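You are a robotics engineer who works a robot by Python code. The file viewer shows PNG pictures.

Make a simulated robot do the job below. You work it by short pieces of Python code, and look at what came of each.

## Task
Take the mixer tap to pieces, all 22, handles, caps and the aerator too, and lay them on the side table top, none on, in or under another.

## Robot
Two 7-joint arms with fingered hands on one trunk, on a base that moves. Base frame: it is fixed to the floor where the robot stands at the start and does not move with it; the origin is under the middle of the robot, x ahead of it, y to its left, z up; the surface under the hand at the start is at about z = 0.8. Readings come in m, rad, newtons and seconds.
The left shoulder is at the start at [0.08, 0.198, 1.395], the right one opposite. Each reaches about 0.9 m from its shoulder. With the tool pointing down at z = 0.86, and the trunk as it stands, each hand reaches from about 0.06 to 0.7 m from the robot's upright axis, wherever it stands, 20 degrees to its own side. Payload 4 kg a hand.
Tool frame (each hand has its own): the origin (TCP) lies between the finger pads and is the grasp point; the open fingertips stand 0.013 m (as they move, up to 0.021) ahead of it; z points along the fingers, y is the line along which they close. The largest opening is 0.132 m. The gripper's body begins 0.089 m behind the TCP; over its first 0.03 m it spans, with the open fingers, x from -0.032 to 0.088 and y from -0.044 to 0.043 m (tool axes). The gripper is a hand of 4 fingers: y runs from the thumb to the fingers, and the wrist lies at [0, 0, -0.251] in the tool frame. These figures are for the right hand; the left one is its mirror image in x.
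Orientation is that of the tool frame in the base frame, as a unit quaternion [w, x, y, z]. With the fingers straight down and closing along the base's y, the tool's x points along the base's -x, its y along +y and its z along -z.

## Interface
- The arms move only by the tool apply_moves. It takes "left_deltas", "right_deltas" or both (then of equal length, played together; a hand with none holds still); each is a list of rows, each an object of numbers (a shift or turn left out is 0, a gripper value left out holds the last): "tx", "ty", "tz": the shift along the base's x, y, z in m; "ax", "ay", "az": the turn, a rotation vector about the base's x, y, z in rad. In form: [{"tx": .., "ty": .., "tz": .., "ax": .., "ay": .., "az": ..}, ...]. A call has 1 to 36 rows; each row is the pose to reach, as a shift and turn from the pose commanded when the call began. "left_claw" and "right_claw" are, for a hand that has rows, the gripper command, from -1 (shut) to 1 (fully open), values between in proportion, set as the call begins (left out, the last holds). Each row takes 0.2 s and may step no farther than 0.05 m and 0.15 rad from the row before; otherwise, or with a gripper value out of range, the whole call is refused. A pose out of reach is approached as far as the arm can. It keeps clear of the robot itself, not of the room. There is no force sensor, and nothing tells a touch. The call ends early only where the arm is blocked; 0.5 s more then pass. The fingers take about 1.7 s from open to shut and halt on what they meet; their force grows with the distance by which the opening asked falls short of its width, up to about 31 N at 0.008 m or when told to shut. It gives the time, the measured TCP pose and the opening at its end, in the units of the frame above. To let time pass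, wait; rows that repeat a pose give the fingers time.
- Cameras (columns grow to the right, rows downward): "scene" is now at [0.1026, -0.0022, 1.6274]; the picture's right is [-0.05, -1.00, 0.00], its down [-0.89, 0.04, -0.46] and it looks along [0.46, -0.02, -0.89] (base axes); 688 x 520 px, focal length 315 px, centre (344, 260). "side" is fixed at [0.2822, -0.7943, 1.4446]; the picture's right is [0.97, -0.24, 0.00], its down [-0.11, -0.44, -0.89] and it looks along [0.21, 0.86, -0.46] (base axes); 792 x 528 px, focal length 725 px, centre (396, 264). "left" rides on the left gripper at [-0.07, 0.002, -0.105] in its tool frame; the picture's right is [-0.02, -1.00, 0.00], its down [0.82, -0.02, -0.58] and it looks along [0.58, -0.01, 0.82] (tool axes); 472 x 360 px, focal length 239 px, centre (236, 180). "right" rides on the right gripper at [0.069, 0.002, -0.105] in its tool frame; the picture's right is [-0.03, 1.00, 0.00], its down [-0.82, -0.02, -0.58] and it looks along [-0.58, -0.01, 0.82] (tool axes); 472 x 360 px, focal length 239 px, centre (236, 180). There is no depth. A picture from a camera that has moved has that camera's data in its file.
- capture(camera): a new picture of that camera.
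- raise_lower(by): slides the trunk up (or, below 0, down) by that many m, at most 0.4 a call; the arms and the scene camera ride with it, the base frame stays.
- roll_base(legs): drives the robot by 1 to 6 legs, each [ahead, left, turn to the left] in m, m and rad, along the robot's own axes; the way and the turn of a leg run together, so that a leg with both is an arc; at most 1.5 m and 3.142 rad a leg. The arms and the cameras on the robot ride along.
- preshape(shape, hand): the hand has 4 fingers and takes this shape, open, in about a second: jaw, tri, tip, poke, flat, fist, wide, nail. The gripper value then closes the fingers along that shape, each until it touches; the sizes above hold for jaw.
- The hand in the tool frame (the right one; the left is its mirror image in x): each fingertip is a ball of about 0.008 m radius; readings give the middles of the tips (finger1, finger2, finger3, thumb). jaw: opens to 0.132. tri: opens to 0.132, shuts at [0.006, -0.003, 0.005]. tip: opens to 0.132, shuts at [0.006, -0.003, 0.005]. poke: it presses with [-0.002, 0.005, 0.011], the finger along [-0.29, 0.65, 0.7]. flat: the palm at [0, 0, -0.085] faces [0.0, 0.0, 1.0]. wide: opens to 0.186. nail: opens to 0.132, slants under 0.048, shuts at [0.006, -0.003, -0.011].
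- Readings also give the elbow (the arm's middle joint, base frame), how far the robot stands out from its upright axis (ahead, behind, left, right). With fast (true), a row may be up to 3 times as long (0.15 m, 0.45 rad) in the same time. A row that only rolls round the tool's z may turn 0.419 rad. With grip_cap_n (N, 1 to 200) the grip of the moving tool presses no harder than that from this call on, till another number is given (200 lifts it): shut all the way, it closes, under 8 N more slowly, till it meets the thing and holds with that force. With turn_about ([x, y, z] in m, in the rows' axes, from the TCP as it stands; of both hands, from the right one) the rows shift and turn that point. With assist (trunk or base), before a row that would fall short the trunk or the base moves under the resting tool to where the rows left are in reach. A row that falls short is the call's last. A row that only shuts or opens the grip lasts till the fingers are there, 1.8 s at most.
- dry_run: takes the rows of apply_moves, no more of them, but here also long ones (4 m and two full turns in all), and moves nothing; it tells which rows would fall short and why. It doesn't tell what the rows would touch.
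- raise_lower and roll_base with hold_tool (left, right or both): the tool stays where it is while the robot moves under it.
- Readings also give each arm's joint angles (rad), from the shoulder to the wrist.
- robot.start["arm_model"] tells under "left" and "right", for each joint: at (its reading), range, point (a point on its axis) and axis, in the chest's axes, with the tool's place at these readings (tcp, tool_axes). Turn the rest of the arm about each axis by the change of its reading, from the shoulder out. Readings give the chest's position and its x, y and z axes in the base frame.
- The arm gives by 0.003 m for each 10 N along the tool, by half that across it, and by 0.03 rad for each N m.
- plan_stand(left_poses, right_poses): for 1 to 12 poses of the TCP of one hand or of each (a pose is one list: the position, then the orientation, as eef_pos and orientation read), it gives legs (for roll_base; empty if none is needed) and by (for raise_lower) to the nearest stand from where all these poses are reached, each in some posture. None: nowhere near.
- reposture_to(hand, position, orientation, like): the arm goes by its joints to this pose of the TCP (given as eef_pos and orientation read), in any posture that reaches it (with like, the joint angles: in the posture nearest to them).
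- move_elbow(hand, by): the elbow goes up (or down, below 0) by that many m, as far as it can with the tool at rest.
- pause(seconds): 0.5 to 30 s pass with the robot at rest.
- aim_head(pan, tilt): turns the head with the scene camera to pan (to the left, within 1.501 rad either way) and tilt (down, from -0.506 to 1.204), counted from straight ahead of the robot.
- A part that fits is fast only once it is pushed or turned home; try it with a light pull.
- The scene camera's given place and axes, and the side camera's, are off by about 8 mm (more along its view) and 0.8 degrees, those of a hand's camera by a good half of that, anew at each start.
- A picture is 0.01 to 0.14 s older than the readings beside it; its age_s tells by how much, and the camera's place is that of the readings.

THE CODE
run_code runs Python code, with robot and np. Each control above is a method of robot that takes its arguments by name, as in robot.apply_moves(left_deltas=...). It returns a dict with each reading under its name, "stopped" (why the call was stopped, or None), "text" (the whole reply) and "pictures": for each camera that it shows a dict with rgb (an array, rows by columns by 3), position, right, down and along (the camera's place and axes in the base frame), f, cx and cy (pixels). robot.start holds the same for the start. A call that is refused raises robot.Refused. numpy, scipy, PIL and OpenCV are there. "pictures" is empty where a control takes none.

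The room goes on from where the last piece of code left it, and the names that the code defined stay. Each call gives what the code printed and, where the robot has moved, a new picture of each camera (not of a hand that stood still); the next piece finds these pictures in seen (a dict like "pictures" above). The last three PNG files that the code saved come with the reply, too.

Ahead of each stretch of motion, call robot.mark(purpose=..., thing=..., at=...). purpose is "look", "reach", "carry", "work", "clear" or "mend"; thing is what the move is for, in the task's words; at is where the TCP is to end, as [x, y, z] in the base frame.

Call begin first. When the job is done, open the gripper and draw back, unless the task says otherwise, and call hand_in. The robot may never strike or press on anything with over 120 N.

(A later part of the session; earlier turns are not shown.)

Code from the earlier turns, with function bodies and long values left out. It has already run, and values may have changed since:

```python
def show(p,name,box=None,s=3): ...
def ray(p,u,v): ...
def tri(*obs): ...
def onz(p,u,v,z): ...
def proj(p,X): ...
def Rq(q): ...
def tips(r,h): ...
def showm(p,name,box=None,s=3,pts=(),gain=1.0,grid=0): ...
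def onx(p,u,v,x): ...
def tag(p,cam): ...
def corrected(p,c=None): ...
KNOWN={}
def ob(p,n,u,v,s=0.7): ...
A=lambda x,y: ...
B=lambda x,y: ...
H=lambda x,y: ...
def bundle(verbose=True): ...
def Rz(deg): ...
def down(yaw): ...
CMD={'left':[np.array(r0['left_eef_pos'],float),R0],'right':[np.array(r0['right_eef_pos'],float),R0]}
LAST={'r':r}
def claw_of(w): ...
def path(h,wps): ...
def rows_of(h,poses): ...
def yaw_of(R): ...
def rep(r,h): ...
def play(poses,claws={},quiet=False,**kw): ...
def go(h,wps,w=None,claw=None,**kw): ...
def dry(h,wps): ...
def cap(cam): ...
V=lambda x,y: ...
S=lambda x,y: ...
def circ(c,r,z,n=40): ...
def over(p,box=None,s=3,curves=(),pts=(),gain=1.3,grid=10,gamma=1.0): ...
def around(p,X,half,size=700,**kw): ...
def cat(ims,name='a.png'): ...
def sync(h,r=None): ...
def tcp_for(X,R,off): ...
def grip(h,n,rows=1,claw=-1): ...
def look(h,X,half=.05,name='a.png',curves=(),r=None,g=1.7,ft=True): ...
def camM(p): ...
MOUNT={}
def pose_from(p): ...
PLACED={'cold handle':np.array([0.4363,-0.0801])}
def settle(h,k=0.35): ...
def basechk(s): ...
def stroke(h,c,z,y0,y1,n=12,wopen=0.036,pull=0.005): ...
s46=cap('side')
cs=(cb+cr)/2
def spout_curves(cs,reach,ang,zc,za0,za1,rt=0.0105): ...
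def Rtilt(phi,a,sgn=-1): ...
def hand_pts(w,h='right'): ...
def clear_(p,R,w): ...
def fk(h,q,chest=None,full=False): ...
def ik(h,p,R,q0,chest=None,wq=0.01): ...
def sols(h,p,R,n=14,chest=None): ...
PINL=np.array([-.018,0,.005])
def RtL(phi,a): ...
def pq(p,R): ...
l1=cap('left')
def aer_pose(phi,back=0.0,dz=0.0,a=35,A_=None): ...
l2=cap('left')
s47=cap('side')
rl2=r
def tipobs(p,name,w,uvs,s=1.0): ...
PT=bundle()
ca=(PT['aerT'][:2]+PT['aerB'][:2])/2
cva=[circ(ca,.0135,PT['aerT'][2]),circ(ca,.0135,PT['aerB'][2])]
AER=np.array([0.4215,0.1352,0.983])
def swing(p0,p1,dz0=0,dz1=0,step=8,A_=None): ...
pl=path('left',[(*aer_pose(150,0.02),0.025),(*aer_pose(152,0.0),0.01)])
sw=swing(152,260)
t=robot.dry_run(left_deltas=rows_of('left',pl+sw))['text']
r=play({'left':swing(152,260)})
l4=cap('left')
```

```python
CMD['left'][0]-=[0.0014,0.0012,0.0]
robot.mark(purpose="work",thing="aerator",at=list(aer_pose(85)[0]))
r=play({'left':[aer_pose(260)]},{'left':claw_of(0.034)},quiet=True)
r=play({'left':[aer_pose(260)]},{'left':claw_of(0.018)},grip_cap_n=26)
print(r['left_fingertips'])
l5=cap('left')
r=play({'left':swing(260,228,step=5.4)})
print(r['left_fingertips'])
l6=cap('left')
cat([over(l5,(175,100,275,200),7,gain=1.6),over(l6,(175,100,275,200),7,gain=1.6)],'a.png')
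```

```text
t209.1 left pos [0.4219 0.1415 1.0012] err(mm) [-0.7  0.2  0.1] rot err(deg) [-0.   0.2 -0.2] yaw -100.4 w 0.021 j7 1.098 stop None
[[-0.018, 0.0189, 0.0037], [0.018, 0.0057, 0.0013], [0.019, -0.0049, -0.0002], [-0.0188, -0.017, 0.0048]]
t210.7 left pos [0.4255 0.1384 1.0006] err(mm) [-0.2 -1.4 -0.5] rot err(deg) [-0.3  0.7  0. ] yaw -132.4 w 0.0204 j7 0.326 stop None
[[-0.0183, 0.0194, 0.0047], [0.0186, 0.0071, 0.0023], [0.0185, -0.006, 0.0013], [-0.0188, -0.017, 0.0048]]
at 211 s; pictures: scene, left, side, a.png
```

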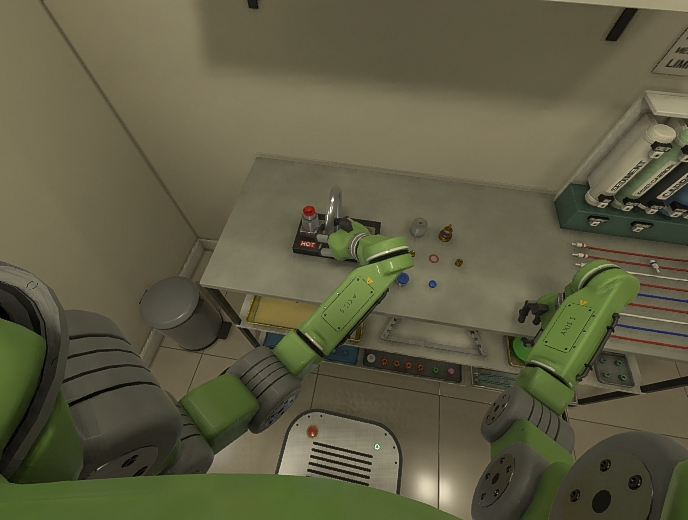

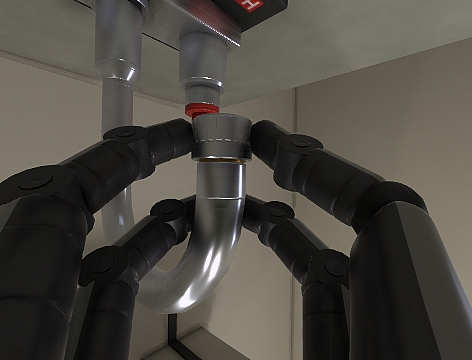

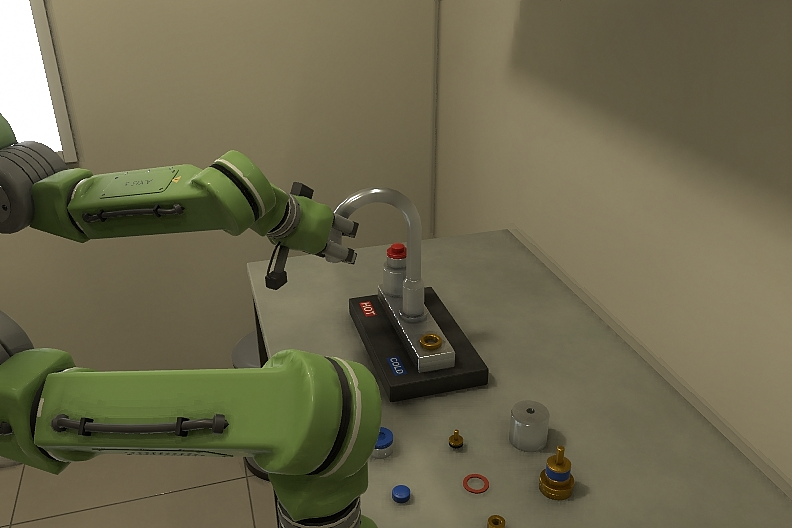

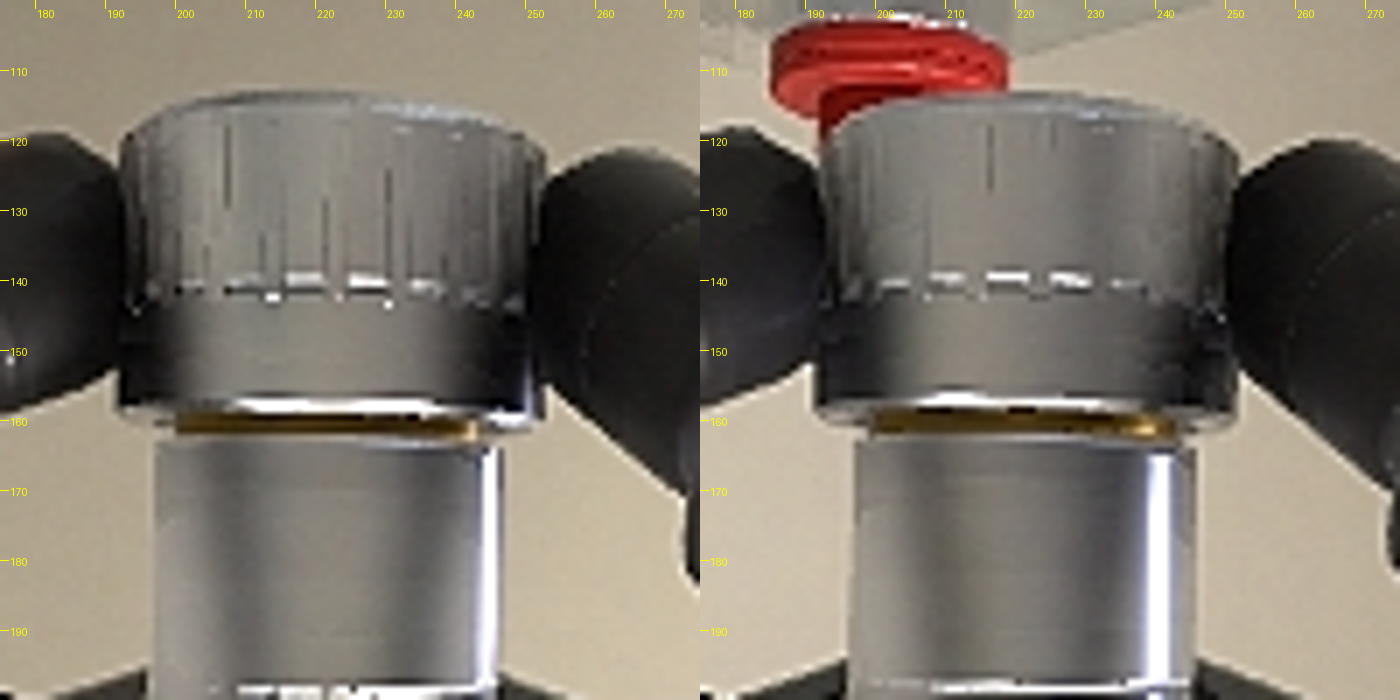

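```python
r=play({'left':swing(228,87,0,-0.001,step=7.5)})
print(r['left_fingertips'])
l7=cap('left')
cat([over(l5,(175,100,275,200),7,gain=1.6),over(l7,(175,100,275,200),7,gain=1.6)],'a.png')
```

```text
t214.9 left pos [0.4216 0.1297 1.0003] err(mm) [0.4 0.7 0.2] rot err(deg) [-0.   0.  -0.3] yaw 86.7 w 0.0201 j7 -2.41 stop None
[[-0.0183, 0.0194, 0.0047], [0.0185, 0.0076, 0.0014], [0.0181, -0.008, 0.0029], [-0.0196, -0.0182, 0.0057]]
at 215 s; pictures: scene, left, side, a.png
```

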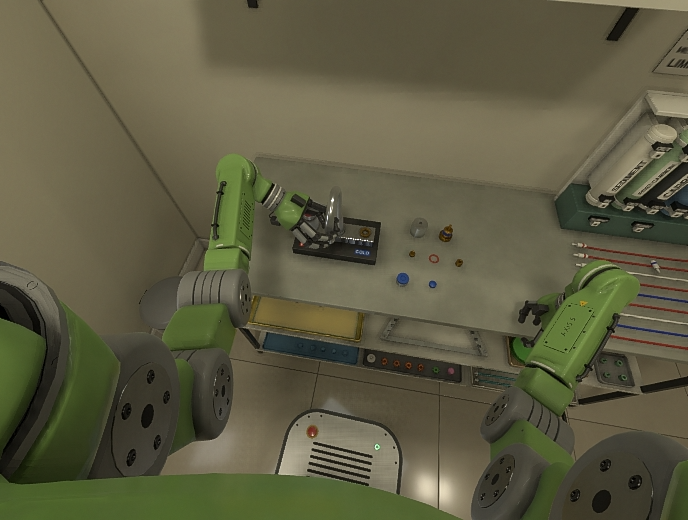

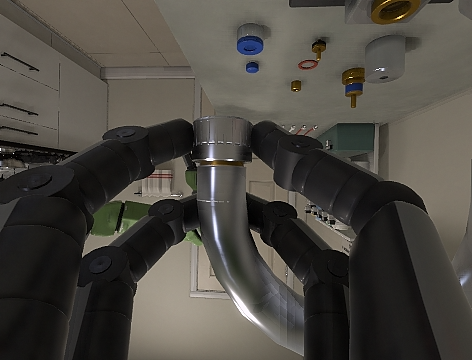

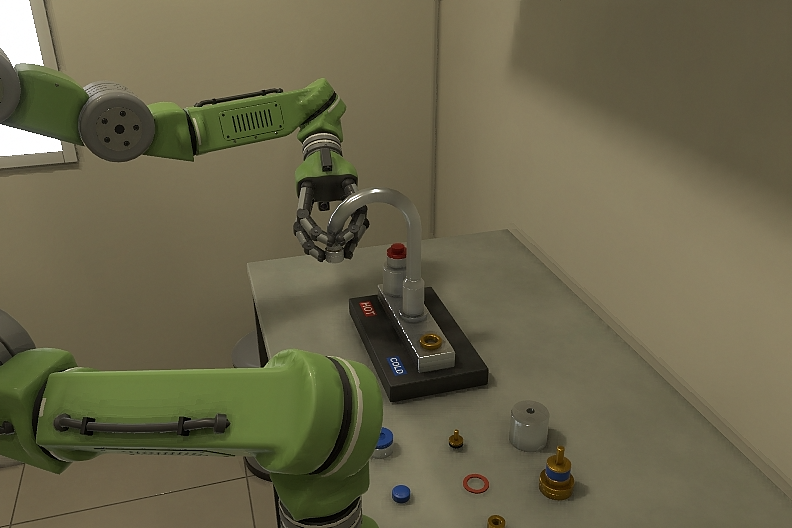

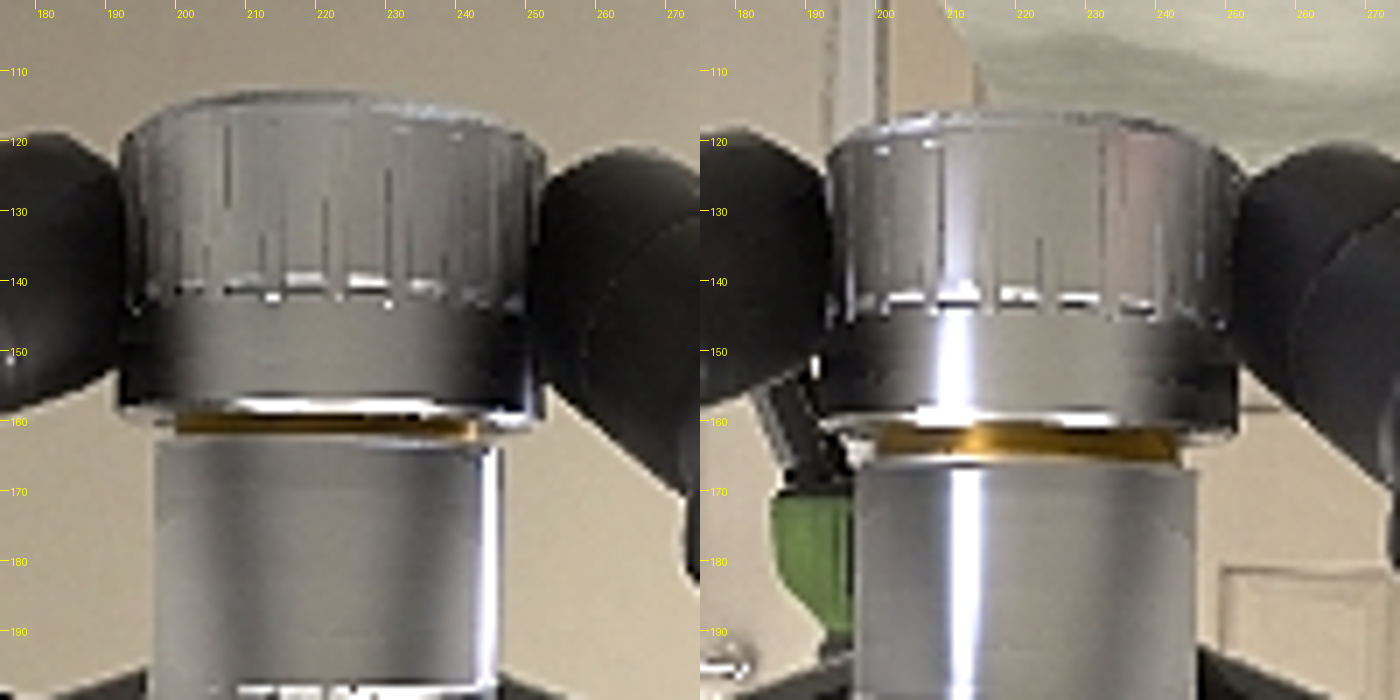

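```python
def gap(p):
    a=np.asarray(p['rgb']).astype(float)[135:215,214:232]
    m=((a[...,0]-a[...,2])>22)&(a[...,0]>1.6*a[...,2])
    return round(float(np.median(m.sum(0))),1)
print('gaps',gap(l5),gap(l6),gap(l7))
r=play({'left':[aer_pose(87,0,-0.003)]})
l8=cap('left');print('gap pulled',gap(l8))
def aer_stroke(dz,n=16):
    play({'left':[aer_pose(87,0,dz)]},{'left':claw_of(0.042)},quiet=True)
    r=play({'left':swing(87,260,dz,dz,step=8.2)},quiet=True)
    assert not r['stopped']
    r=play({'left':[aer_pose(260,0,dz)]},{'left':claw_of(0.018)},grip_cap_n=n,quiet=True)
    g0=gap(cap('left'))
    r=play({'left':swing(260,102,dz,dz-0.001,step=7.6)+swing(102,87,dz-0.001,dz-0.003,step=7.6)})
    p=cap('left');print('gap',g0,'->',gap(p),r['left_fingertips']);return p
if gap(l8)<=gap(l7)+2:
    l9=aer_stroke(-0.0008)
    cat([over(l8,(175,100,275,200),7,gain=1.6),over(l9,(175,100,275,200),7,gain=1.6)],'a.png')
```

```text
gaps 2.0 2.0 4.0
t215.6 left pos [0.4214 0.13   0.9998] err(mm) [0.2 1.  1.7] rot err(deg) [ 0.1 -0.3 -0.2] yaw 86.5 w 0.0193 j7 -2.421 stop None
gap pulled 4.0
t228.2 left pos [0.4218 0.1298 0.9979] err(mm) [0.6 0.8 0.6] rot err(deg) [ 0.  -0.3 -0.5] yaw 86.0 w 0.0194 j7 -2.443 stop None
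gap 4.0 -> 6.0 [[-0.0182, 0.0192, 0.0055], [0.0176, 0.0062, 0.0009], [0.0176, -0.007, 0.0009], [-0.0183, -0.0178, 0.0046]]
at 228 s; pictures: scene, side, a.png
```

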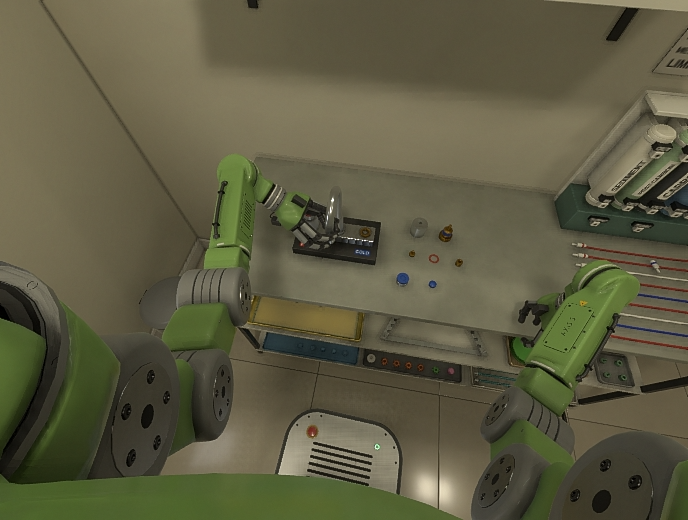

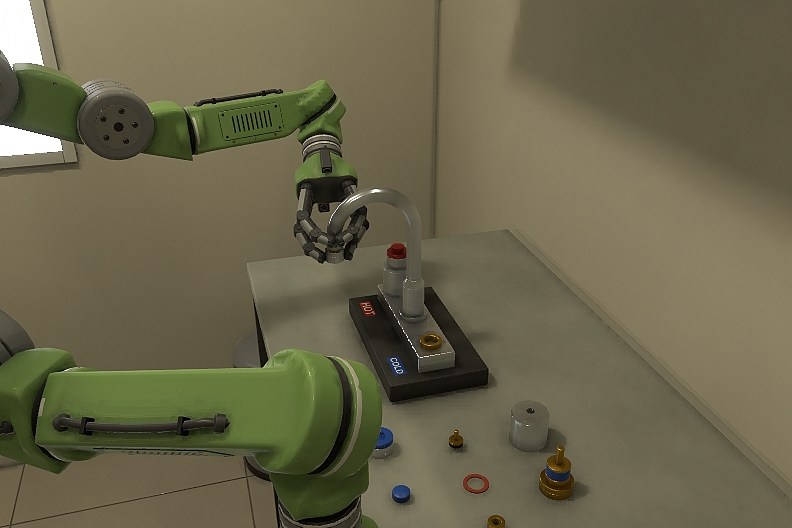

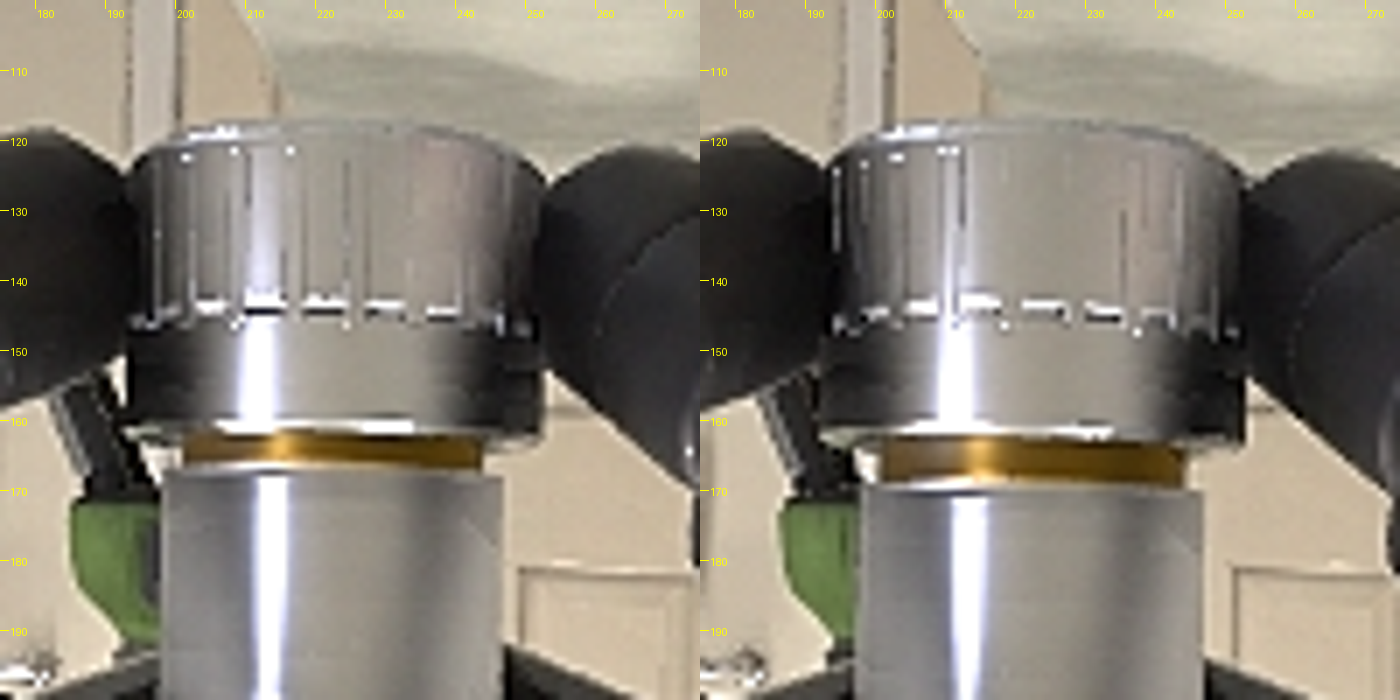

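```python
gprev=gap(l9);dz=-0.0016;L=[l9]
for i in range(4):
    p=aer_stroke(dz);L.append(p);gn=gap(p)
    if gn-gprev>=3.5 or gn-gprev<1: break
    gprev=gn;dz-=0.0008
cat([over(p,(175,100,275,200),4,gain=1.6) for p in L[-4:]],'a.png')
```

```text
t241.6 left pos [0.421  0.1291 0.998 ] err(mm) [-0.2  0.1  1.5] rot err(deg) [ 0.  -0.3 -0.3] yaw 86.3 w 0.0201 j7 -2.459 stop None
gap 5.0 -> 8.0 [[-0.0186, 0.019, 0.0052], [0.0176, 0.006, 0.0005], [0.0178, -0.0067, 0.0012], [-0.0178, -0.0196, 0.0051]]
t254.5 left pos [0.4222 0.1299 0.9972] err(mm) [1.  0.9 1.5] rot err(deg) [-0.  -0.3 -0.1] yaw 86.5 w 0.0203 j7 -2.478 stop None
gap 8.0 -> 10.0 [[-0.0176, 0.0178, 0.0041], [0.018, 0.0066, 0.0026], [0.0178, -0.0075, 0.0017], [-0.018, -0.0186, 0.0044]]
t267.9 left pos [0.4211 0.1294 0.9949] err(mm) [-0.1  0.4 -0. ] rot err(deg) [-0.3 -0.2 -0.2] yaw 86.5 w 0.0205 j7 -2.519 stop None
gap 9.5 -> 11.0 [[-0.0186, 0.0204, 0.0053], [0.0178, 0.0119, 0.003], [0.0179, -0.0139, 0.0028], [-0.0184, -0.0193, 0.006]]
t281.3 left pos [0.4221 0.1294 0.9946] err(mm) [0.9 0.4 0.5] rot err(deg) [-0.  -0.2 -0.4] yaw 86.3 w 0.0187 j7 -2.55 stop None
gap 11.0 -> 13.0 [[-0.018, 0.0194, 0.0052], [0.0175, 0.0103, 0.0019], [0.0182, -0.0071, 0.0016], [-0.0171, -0.0196, 0.0046]]
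at 281 s; pictures: scene, left, side, a.png
```

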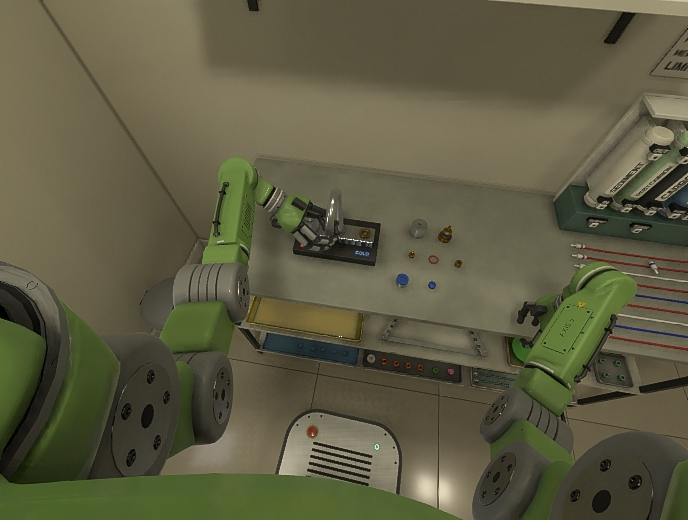

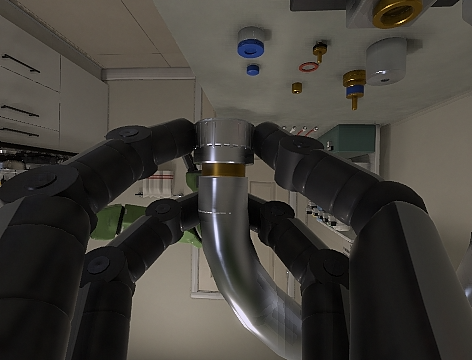

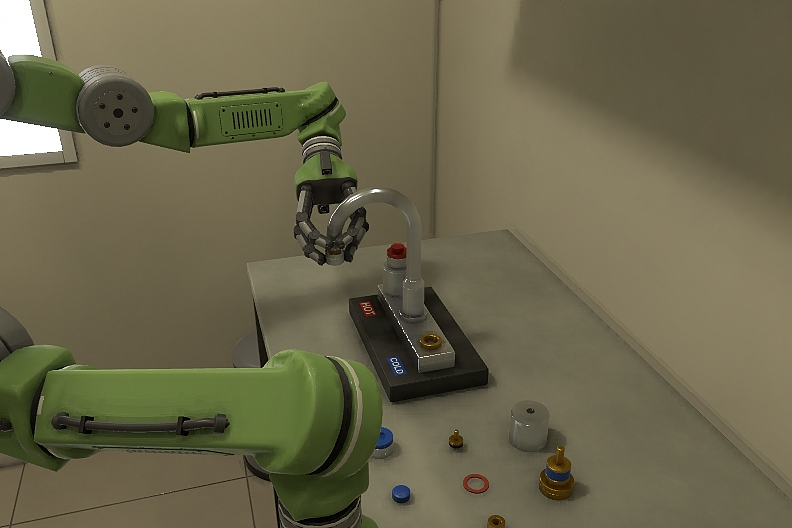

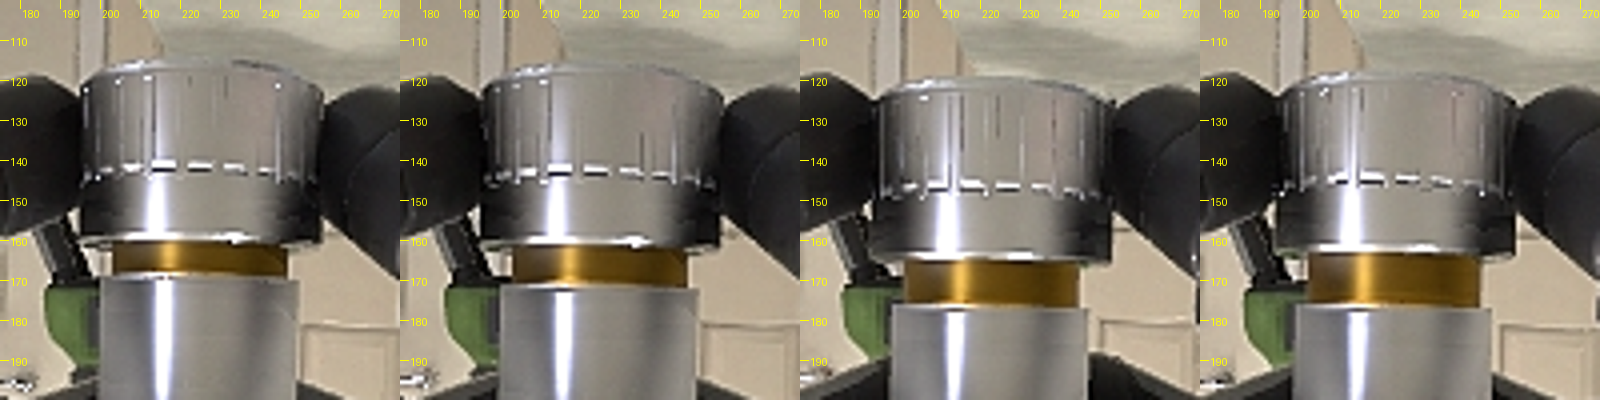

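```python
def swing2(p0,p1,dz0,dz1,back,step=8):
    n=int(np.ceil(abs(p1-p0)/step))
    return [aer_pose(p0+(p1-p0)*i/n,back,dz0+(dz1-dz0)*i/n) for i in range(1,n+1)]
dz=-0.0045;bk=-0.0015
play({'left':[aer_pose(87,0,dz)]},{'left':claw_of(0.042)},quiet=True)
r=play({'left':swing2(87,215,dz,dz,bk,8.2)},quiet=True)
r=play({'left':[aer_pose(215,bk,dz)]},{'left':claw_of(0.018)},grip_cap_n=12,quiet=True)
l10=cap('left');print(gap(l10),r['left_fingertips'])
r=play({'left':swing2(215,110,dz,dz-0.001,bk,7.6)+swing2(110,95,dz-0.001,dz-0.004,bk,7.6)})
l11=cap('left');print(gap(l11),r['left_fingertips'])
cat([over(p,(175,100,275,200),7,gain=1.6) for p in (l10,l11)],'a.png')
```

```text
13.0 [[-0.0176, 0.0191, 0.0042], [0.0181, 0.0058, 0.0001], [0.018, -0.0066, -0.0005], [-0.0194, -0.017, 0.0046]]
t291.6 left pos [0.423  0.1288 0.9914] err(mm) [ 0.8  1.3 -1.2] rot err(deg) [0. 0. 0.] yaw 95.1 w 0.0196 j7 -2.532 stop None
19.0 [[-0.0186, 0.0187, 0.0056], [0.0183, 0.0083, 0.0016], [0.0178, -0.0079, 0.0014], [-0.0194, -0.017, 0.0046]]
at 292 s; pictures: scene, left, side, a.png
```

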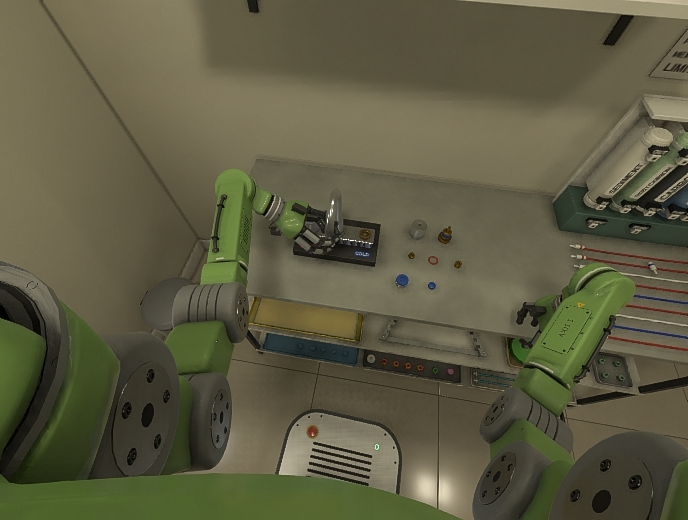

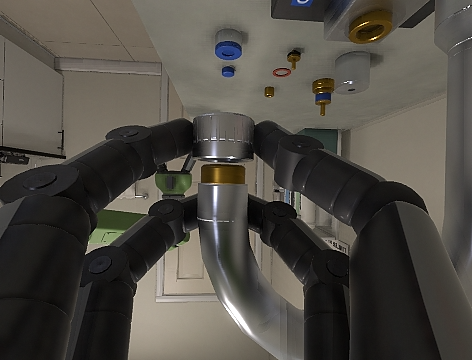

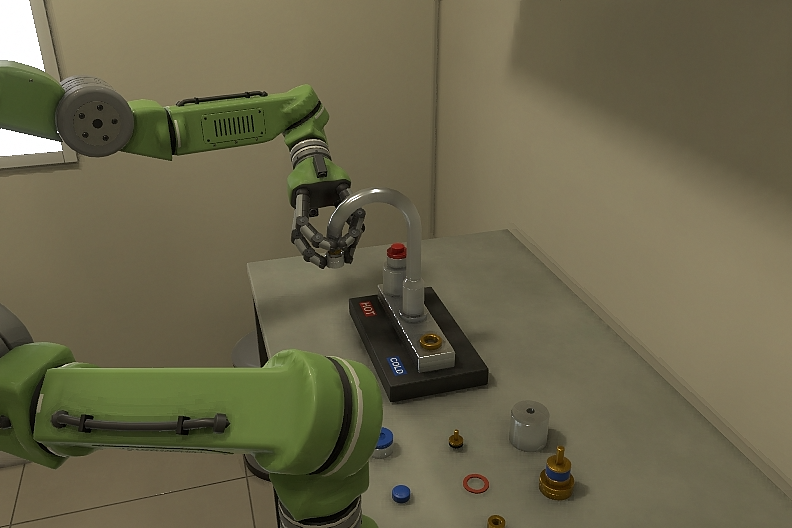

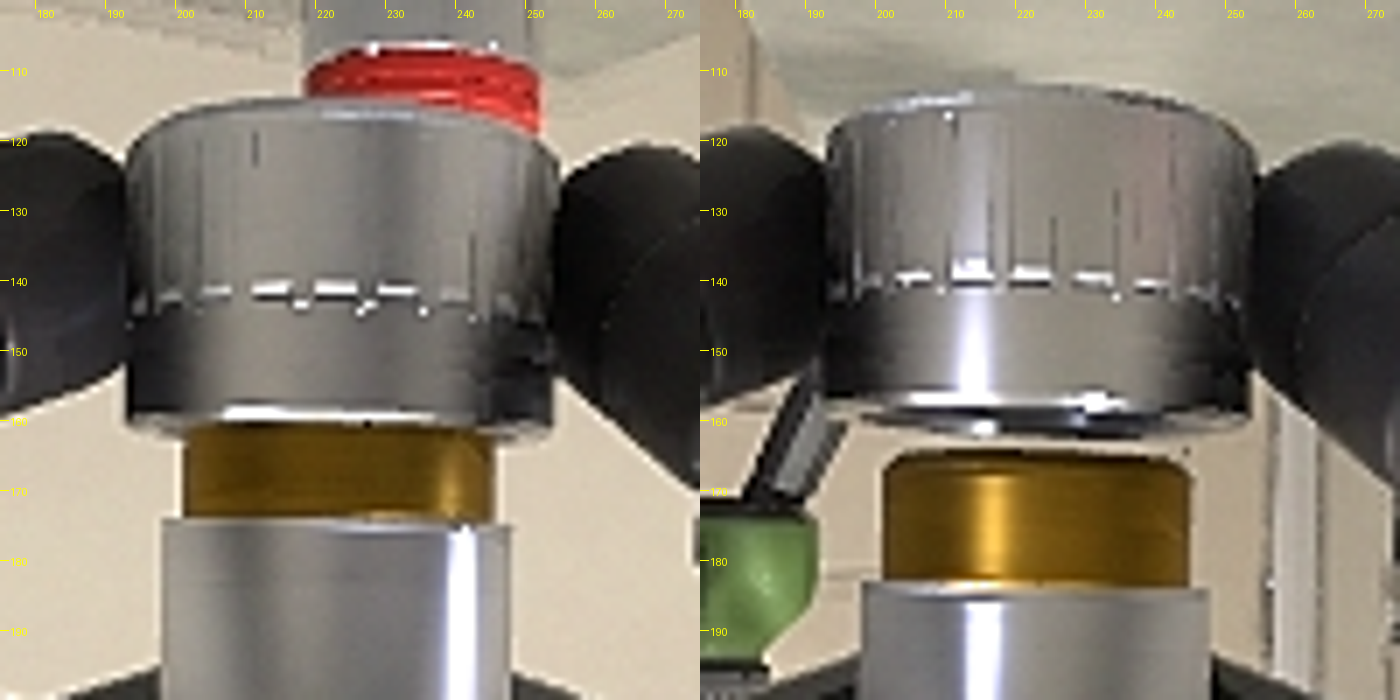

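```python
pa=np.array([0.385,0.33])
robot.mark(purpose="carry",thing="aerator",at=[0.385,0.325,0.83])
R=RtL(95,35)
P1=np.array([AER[0],AER[1]-0.0015,0.93])
wps=[(tcp_for(P1+[0,0,.025],R,PINL),R,0.007),(tcp_for(P1,R,PINL),R,0.012),(tcp_for([0.40,0.23,0.90],RtL(105,35),PINL),RtL(105,35),0.022)]
r=go('left',wps)
l12=cap('left');s48=cap('side');k48=cap('scene');print(r['left_fingertips'])
X=np.array([0.40,0.23,0.90])
cat([over(l12,(175,95,275,195),5.5,gain=1.6),around(s48,X,.03,size=550,gain=1.8),around(k48,X,.03,size=550,gain=1.8)],'a.png')
```

```text
t295.1 left pos [0.4025 0.2244 0.918 ] err(mm) [0.9 0.4 0.4] rot err(deg) [ 0.2  0.2 -0.1] yaw 105.0 w 0.0204 j7 -2.759 stop None
[[-0.0186, 0.0187, 0.0056], [0.0183, 0.0083, 0.0016], [0.0178, -0.0079, 0.0014], [-0.0186, -0.0186, 0.0057]]
at 295 s; pictures: scene, left, side, a.png
```

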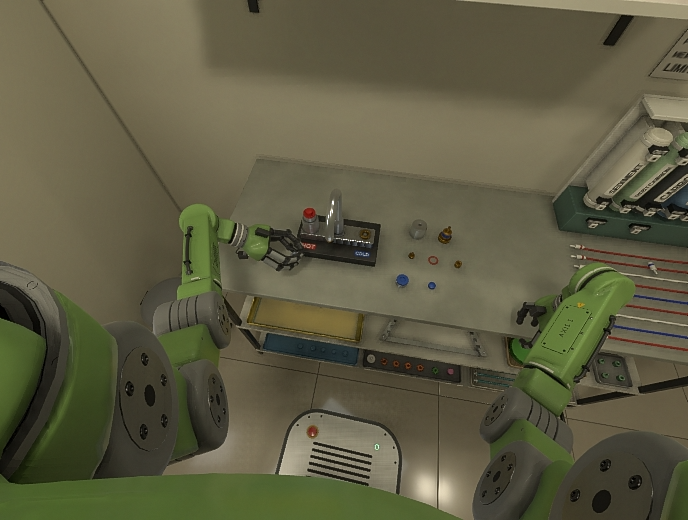

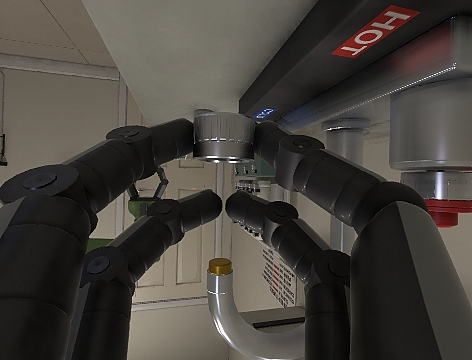

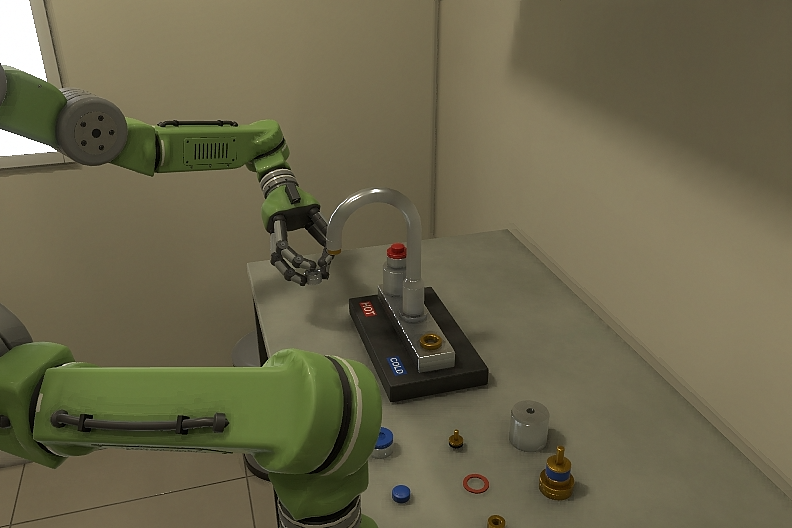

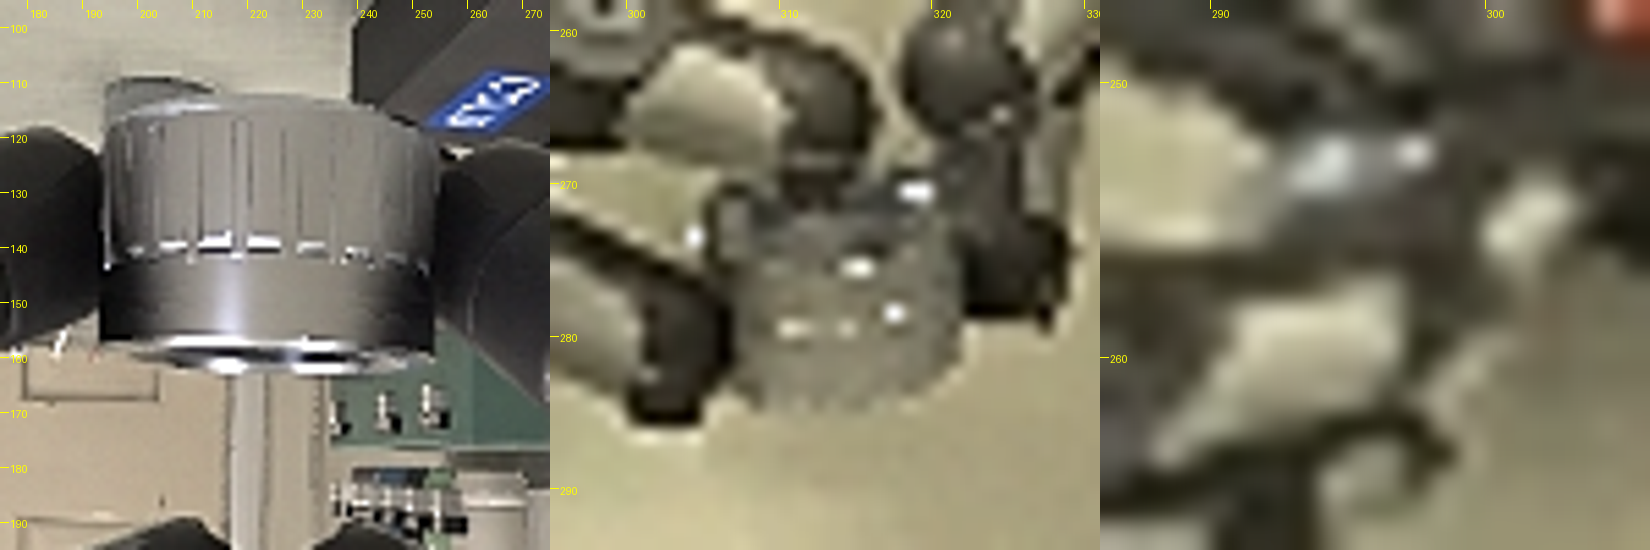

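```python
R2=RtL(125,38);pa=np.array([0.39,0.33])
wps=[(tcp_for([*pa,0.86],R2,PINL),R2,0.025),(tcp_for([*pa,0.825],R2,PINL),R2,0.015),(tcp_for([*pa,0.8135],R2,PINL),R2,0.005)]
t=robot.dry_run(left_deltas=rows_of('left',path('left',wps)))['text'];print(t)
if 'every row' in t:
    r=go('left',wps)
    l13=cap('left');s49=cap('side')
    cat([over(l13,(150,60,300,210),4.6,gain=1.6),around(s49,[*pa,.82],.08,gain=1.8,curves=[circ(pa,.0135,.8)])],'a.png')
```

```text
every row is in reach
left fingertips at the last pose, as now bent (base frame): [[0.375, 0.319, 0.813], [0.394, 0.31, 0.844], [0.408, 0.319, 0.844], [0.406, 0.342, 0.813]]
t297.8 left pos [0.3945 0.3252 0.83  ] err(mm) [ 0.4  1.1 -0.8] rot err(deg) [ 0.2 -0.1 -0. ] yaw 124.7 w 0.02 j7 -3.016 stop None
at 298 s; pictures: scene, left, side, a.png
```

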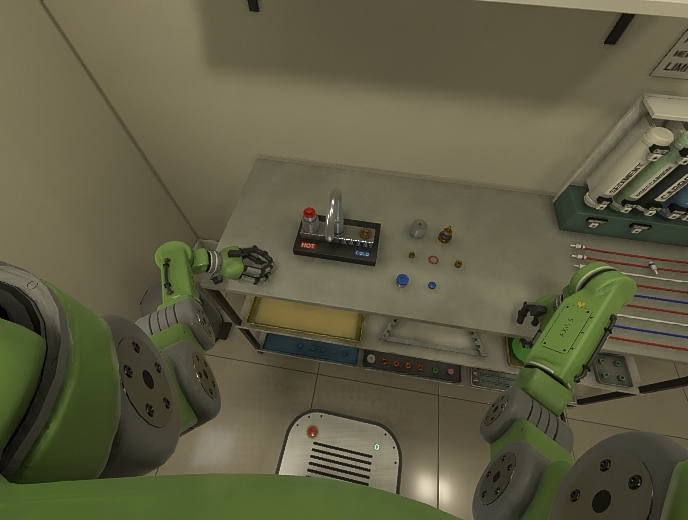

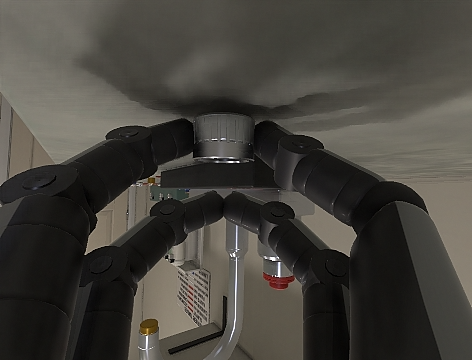

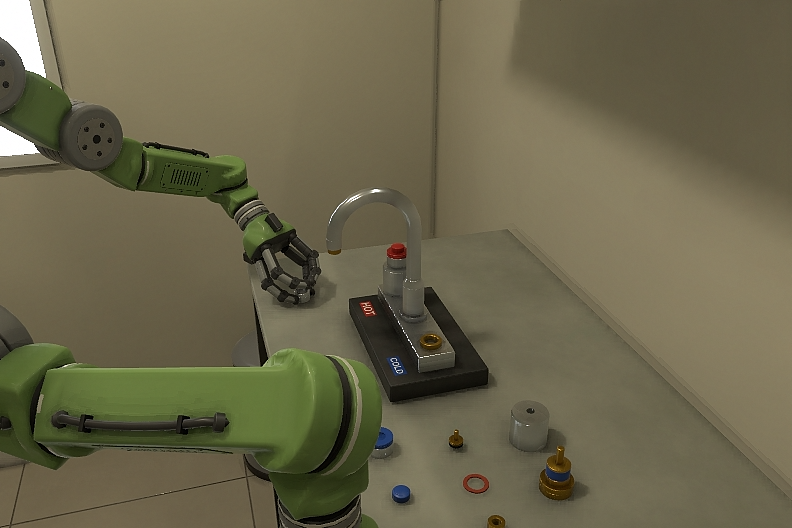

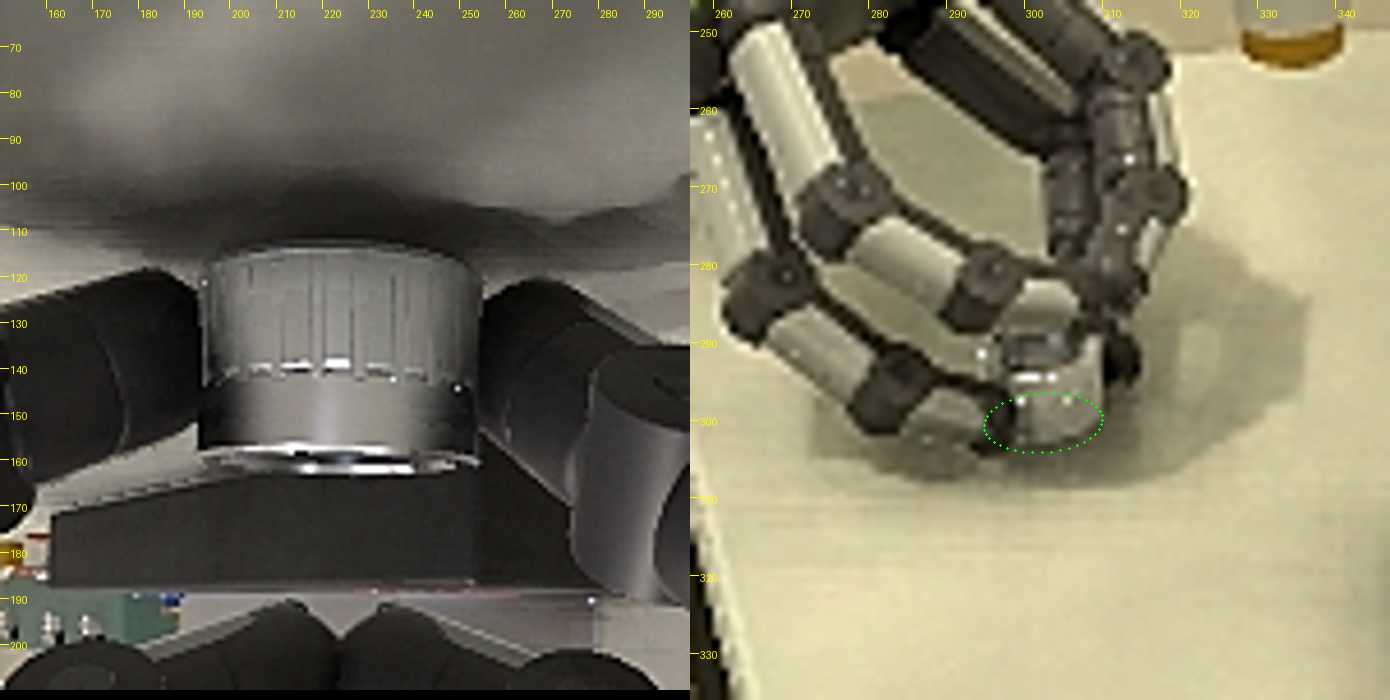

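```python
r=go('left',[(CMD['left'][0]+[0,0,-.001],None)],quiet=True)
robot.mark(purpose="clear",thing="aerator",at=[0.39,0.32,0.86])
r=go('left',[(None,None)],w=0.05,quiet=True)
PLACED['aerator']=pa
R3=RtL(125,88)
wps=[(CMD['left'][0]+[0,0,.022],RtL(126,42),0.011),(np.array([0.40,0.316,0.856]),R3)]
t=robot.dry_run(left_deltas=rows_of('left',path('left',wps)))['text'];print(t)
r=go('left',wps)
l14=cap('left');s50=cap('side')
cat([around(l14,[*pa,.81],.025,gain=1.6),around(s50,[*pa,.81],.03,gain=1.8)],'a.png')
```

```text
every row is in reach
left fingertips at the last pose, as now bent (base frame): [[0.363, 0.312, 0.85], [0.383, 0.283, 0.852], [0.437, 0.32, 0.851], [0.417, 0.351, 0.85]]
t302.1 left pos [0.4004 0.3166 0.8555] err(mm) [ 0.4  0.6 -0.5] rot err(deg) [-0.2  0.1 -0.1] yaw 124.9 w 0.0492 j7 -2.227 stop None
at 302 s; pictures: scene, left, side, a.png
```

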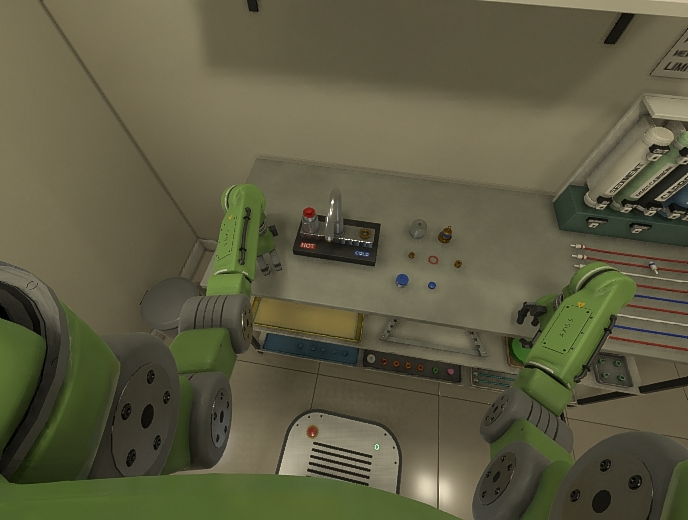

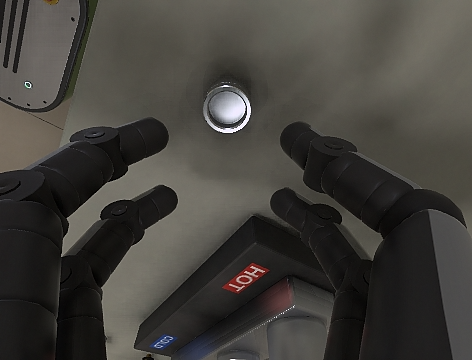

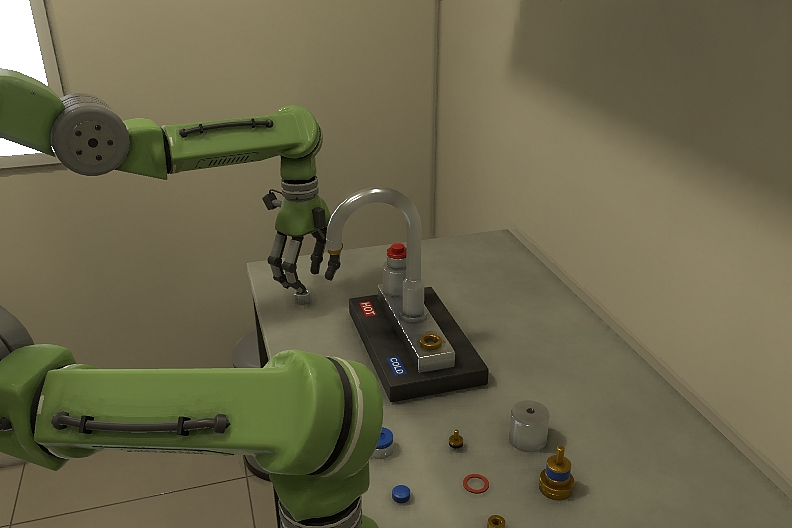

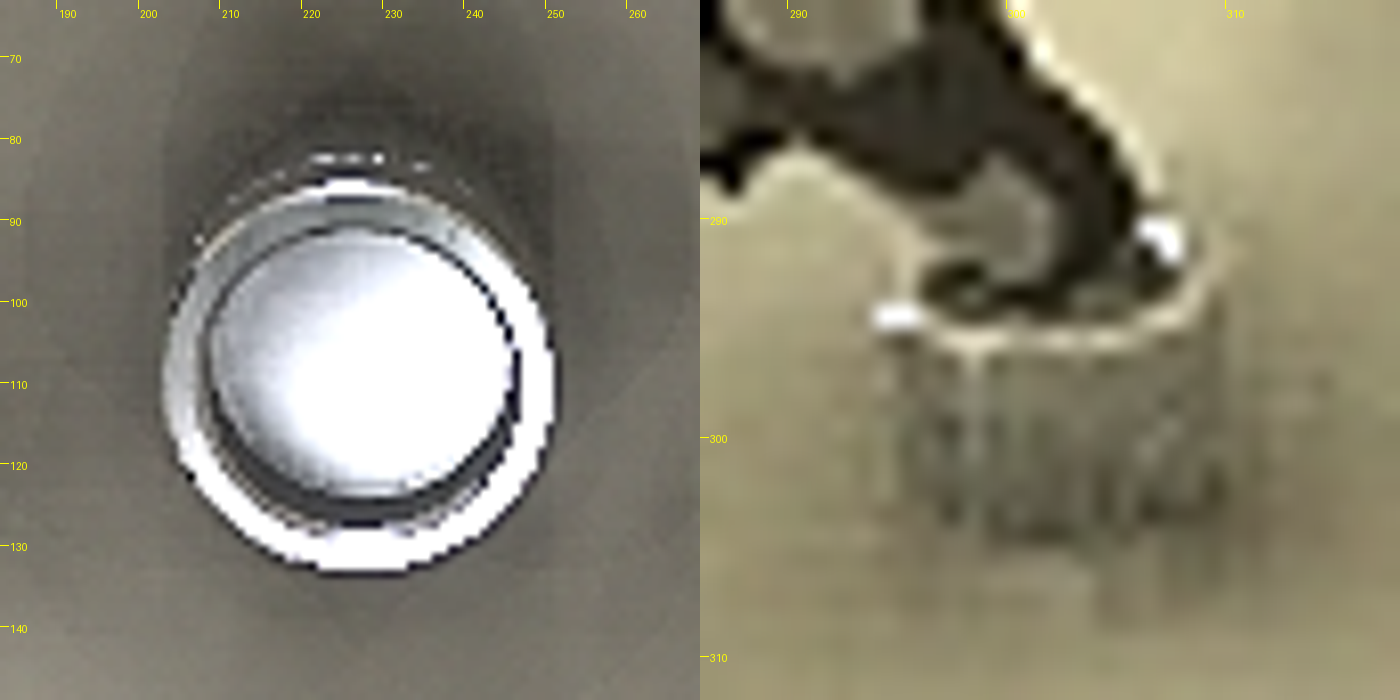

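```python
def RtLup(phi,a): return Rtilt(phi,a,-1)   # left hand, camera on top
Rs=RtLup(100,5)
SG=np.array([cs[0],cs[1],0.989])
robot.mark(purpose="reach",thing="spout",at=list(SG))
p0=CMD['left'][0].copy()
pre=SG-Rs.apply([0,0,0.13])-[0.13,0,0]
wps=[(p0+[0,0.005,0.06],down(175),0.03),(p0+[0,0.0,0.12],RtLup(70,80),0.04),(pre+[0,0.0,0.01],RtLup(100,35),0.04),(pre,Rs,0.04)]
ps=path('left',wps);print(len(ps),pre)
t=robot.dry_run(left_deltas=rows_of('left',ps))['text'];print(t)
```

```text
28 [0.38881164 0.26708783 1.00033025]
every row is in reach
left fingertips at the last pose, as now bent (base frame): [[0.423, 0.267, 1.018], [0.422, 0.27, 0.982], [0.358, 0.258, 0.982], [0.358, 0.255, 1.019]]
at 302 s; pictures: scene, side
```

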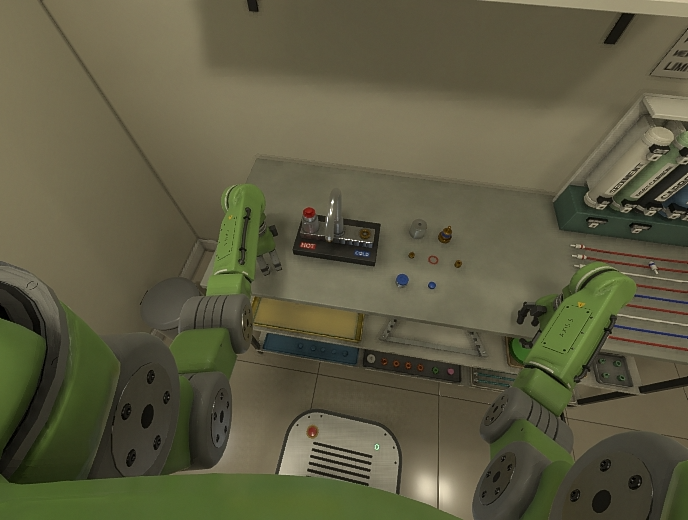

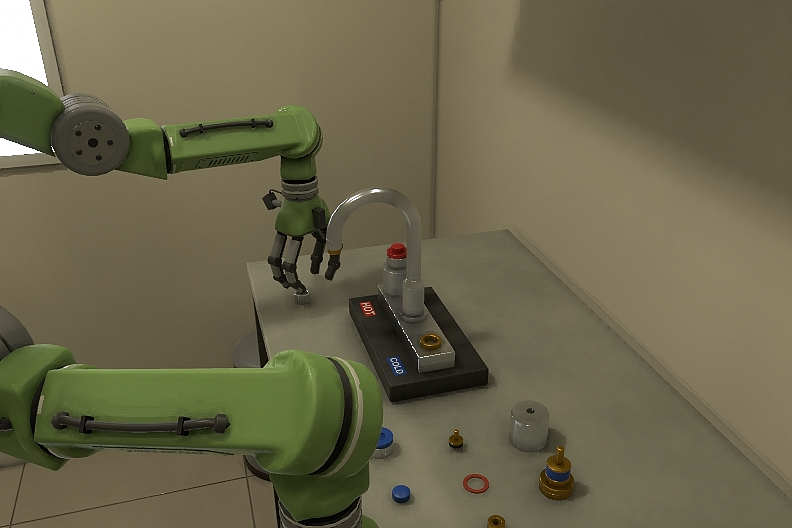

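```python
r=play({'left':ps},{'left':claw_of(0.05)})
r=robot.roll_base(legs=[[0.13,0,0]]);LAST['r']=r
sync('left');sync('right');print(r['robot x, y, heading'],r['left_eef_pos'],r['right_eef_pos'],r['left_joint angles'],r['stopped'])
G=SG-Rs.apply([0,0,0.005])
R4=down(180)
test=path('left',[(G,Rs),(G+[0,0,.07],Rs)])+[(np.array([0.56,0.30,1.06]),Rs),(np.array([0.60,0.35,1.0]),RtLup(60,60)),(np.array([0.61,0.345,0.92]),down(210)),(np.array([0.61,0.345,0.82]),R4)]
print(robot.dry_run(left_deltas=rows_of('left',test))['text'])
l15=cap('left');s51=cap('side')
cat([over(l15,None,2,gain=1.5,grid=20,pts=[SG,[*cs,.9],[*cs,.865]]),around(s51,[0.53,0.2,.97],.14,gain=1.6,pts=tips(r,'left'))],'a.png')
```

```text
t308.3 left pos [0.3893 0.2681 1.0002] err(mm) [ 0.5  1.  -0.1] rot err(deg) [ 0.  -0.4  0.1] yaw -84.3 w 0.0496 j7 0.436 stop None
[-0.0044, -0.0002, 0.006] [0.5176, 0.2678, 0.9987] [0.4485, -0.4025, 0.8833] [0.672, 0.565, 0.483, 0.028, 2.265, -2.557, 0.438] None
left hand would fall short: row 8, 9 (row 8: the arm is stretched; short by 0.079 m and 1.012 rad; another posture of the arm reaches the last pose; with assist the robot looks for a place from which the rows are in reach)
left fingertips at the last pose, as now bent (base frame): [[0.59, 0.312, 0.816], [0.626, 0.311, 0.816], [0.626, 0.376, 0.816], [0.589, 0.378, 0.816]]
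at 310 s; pictures: scene, right, left, side, a.png
```

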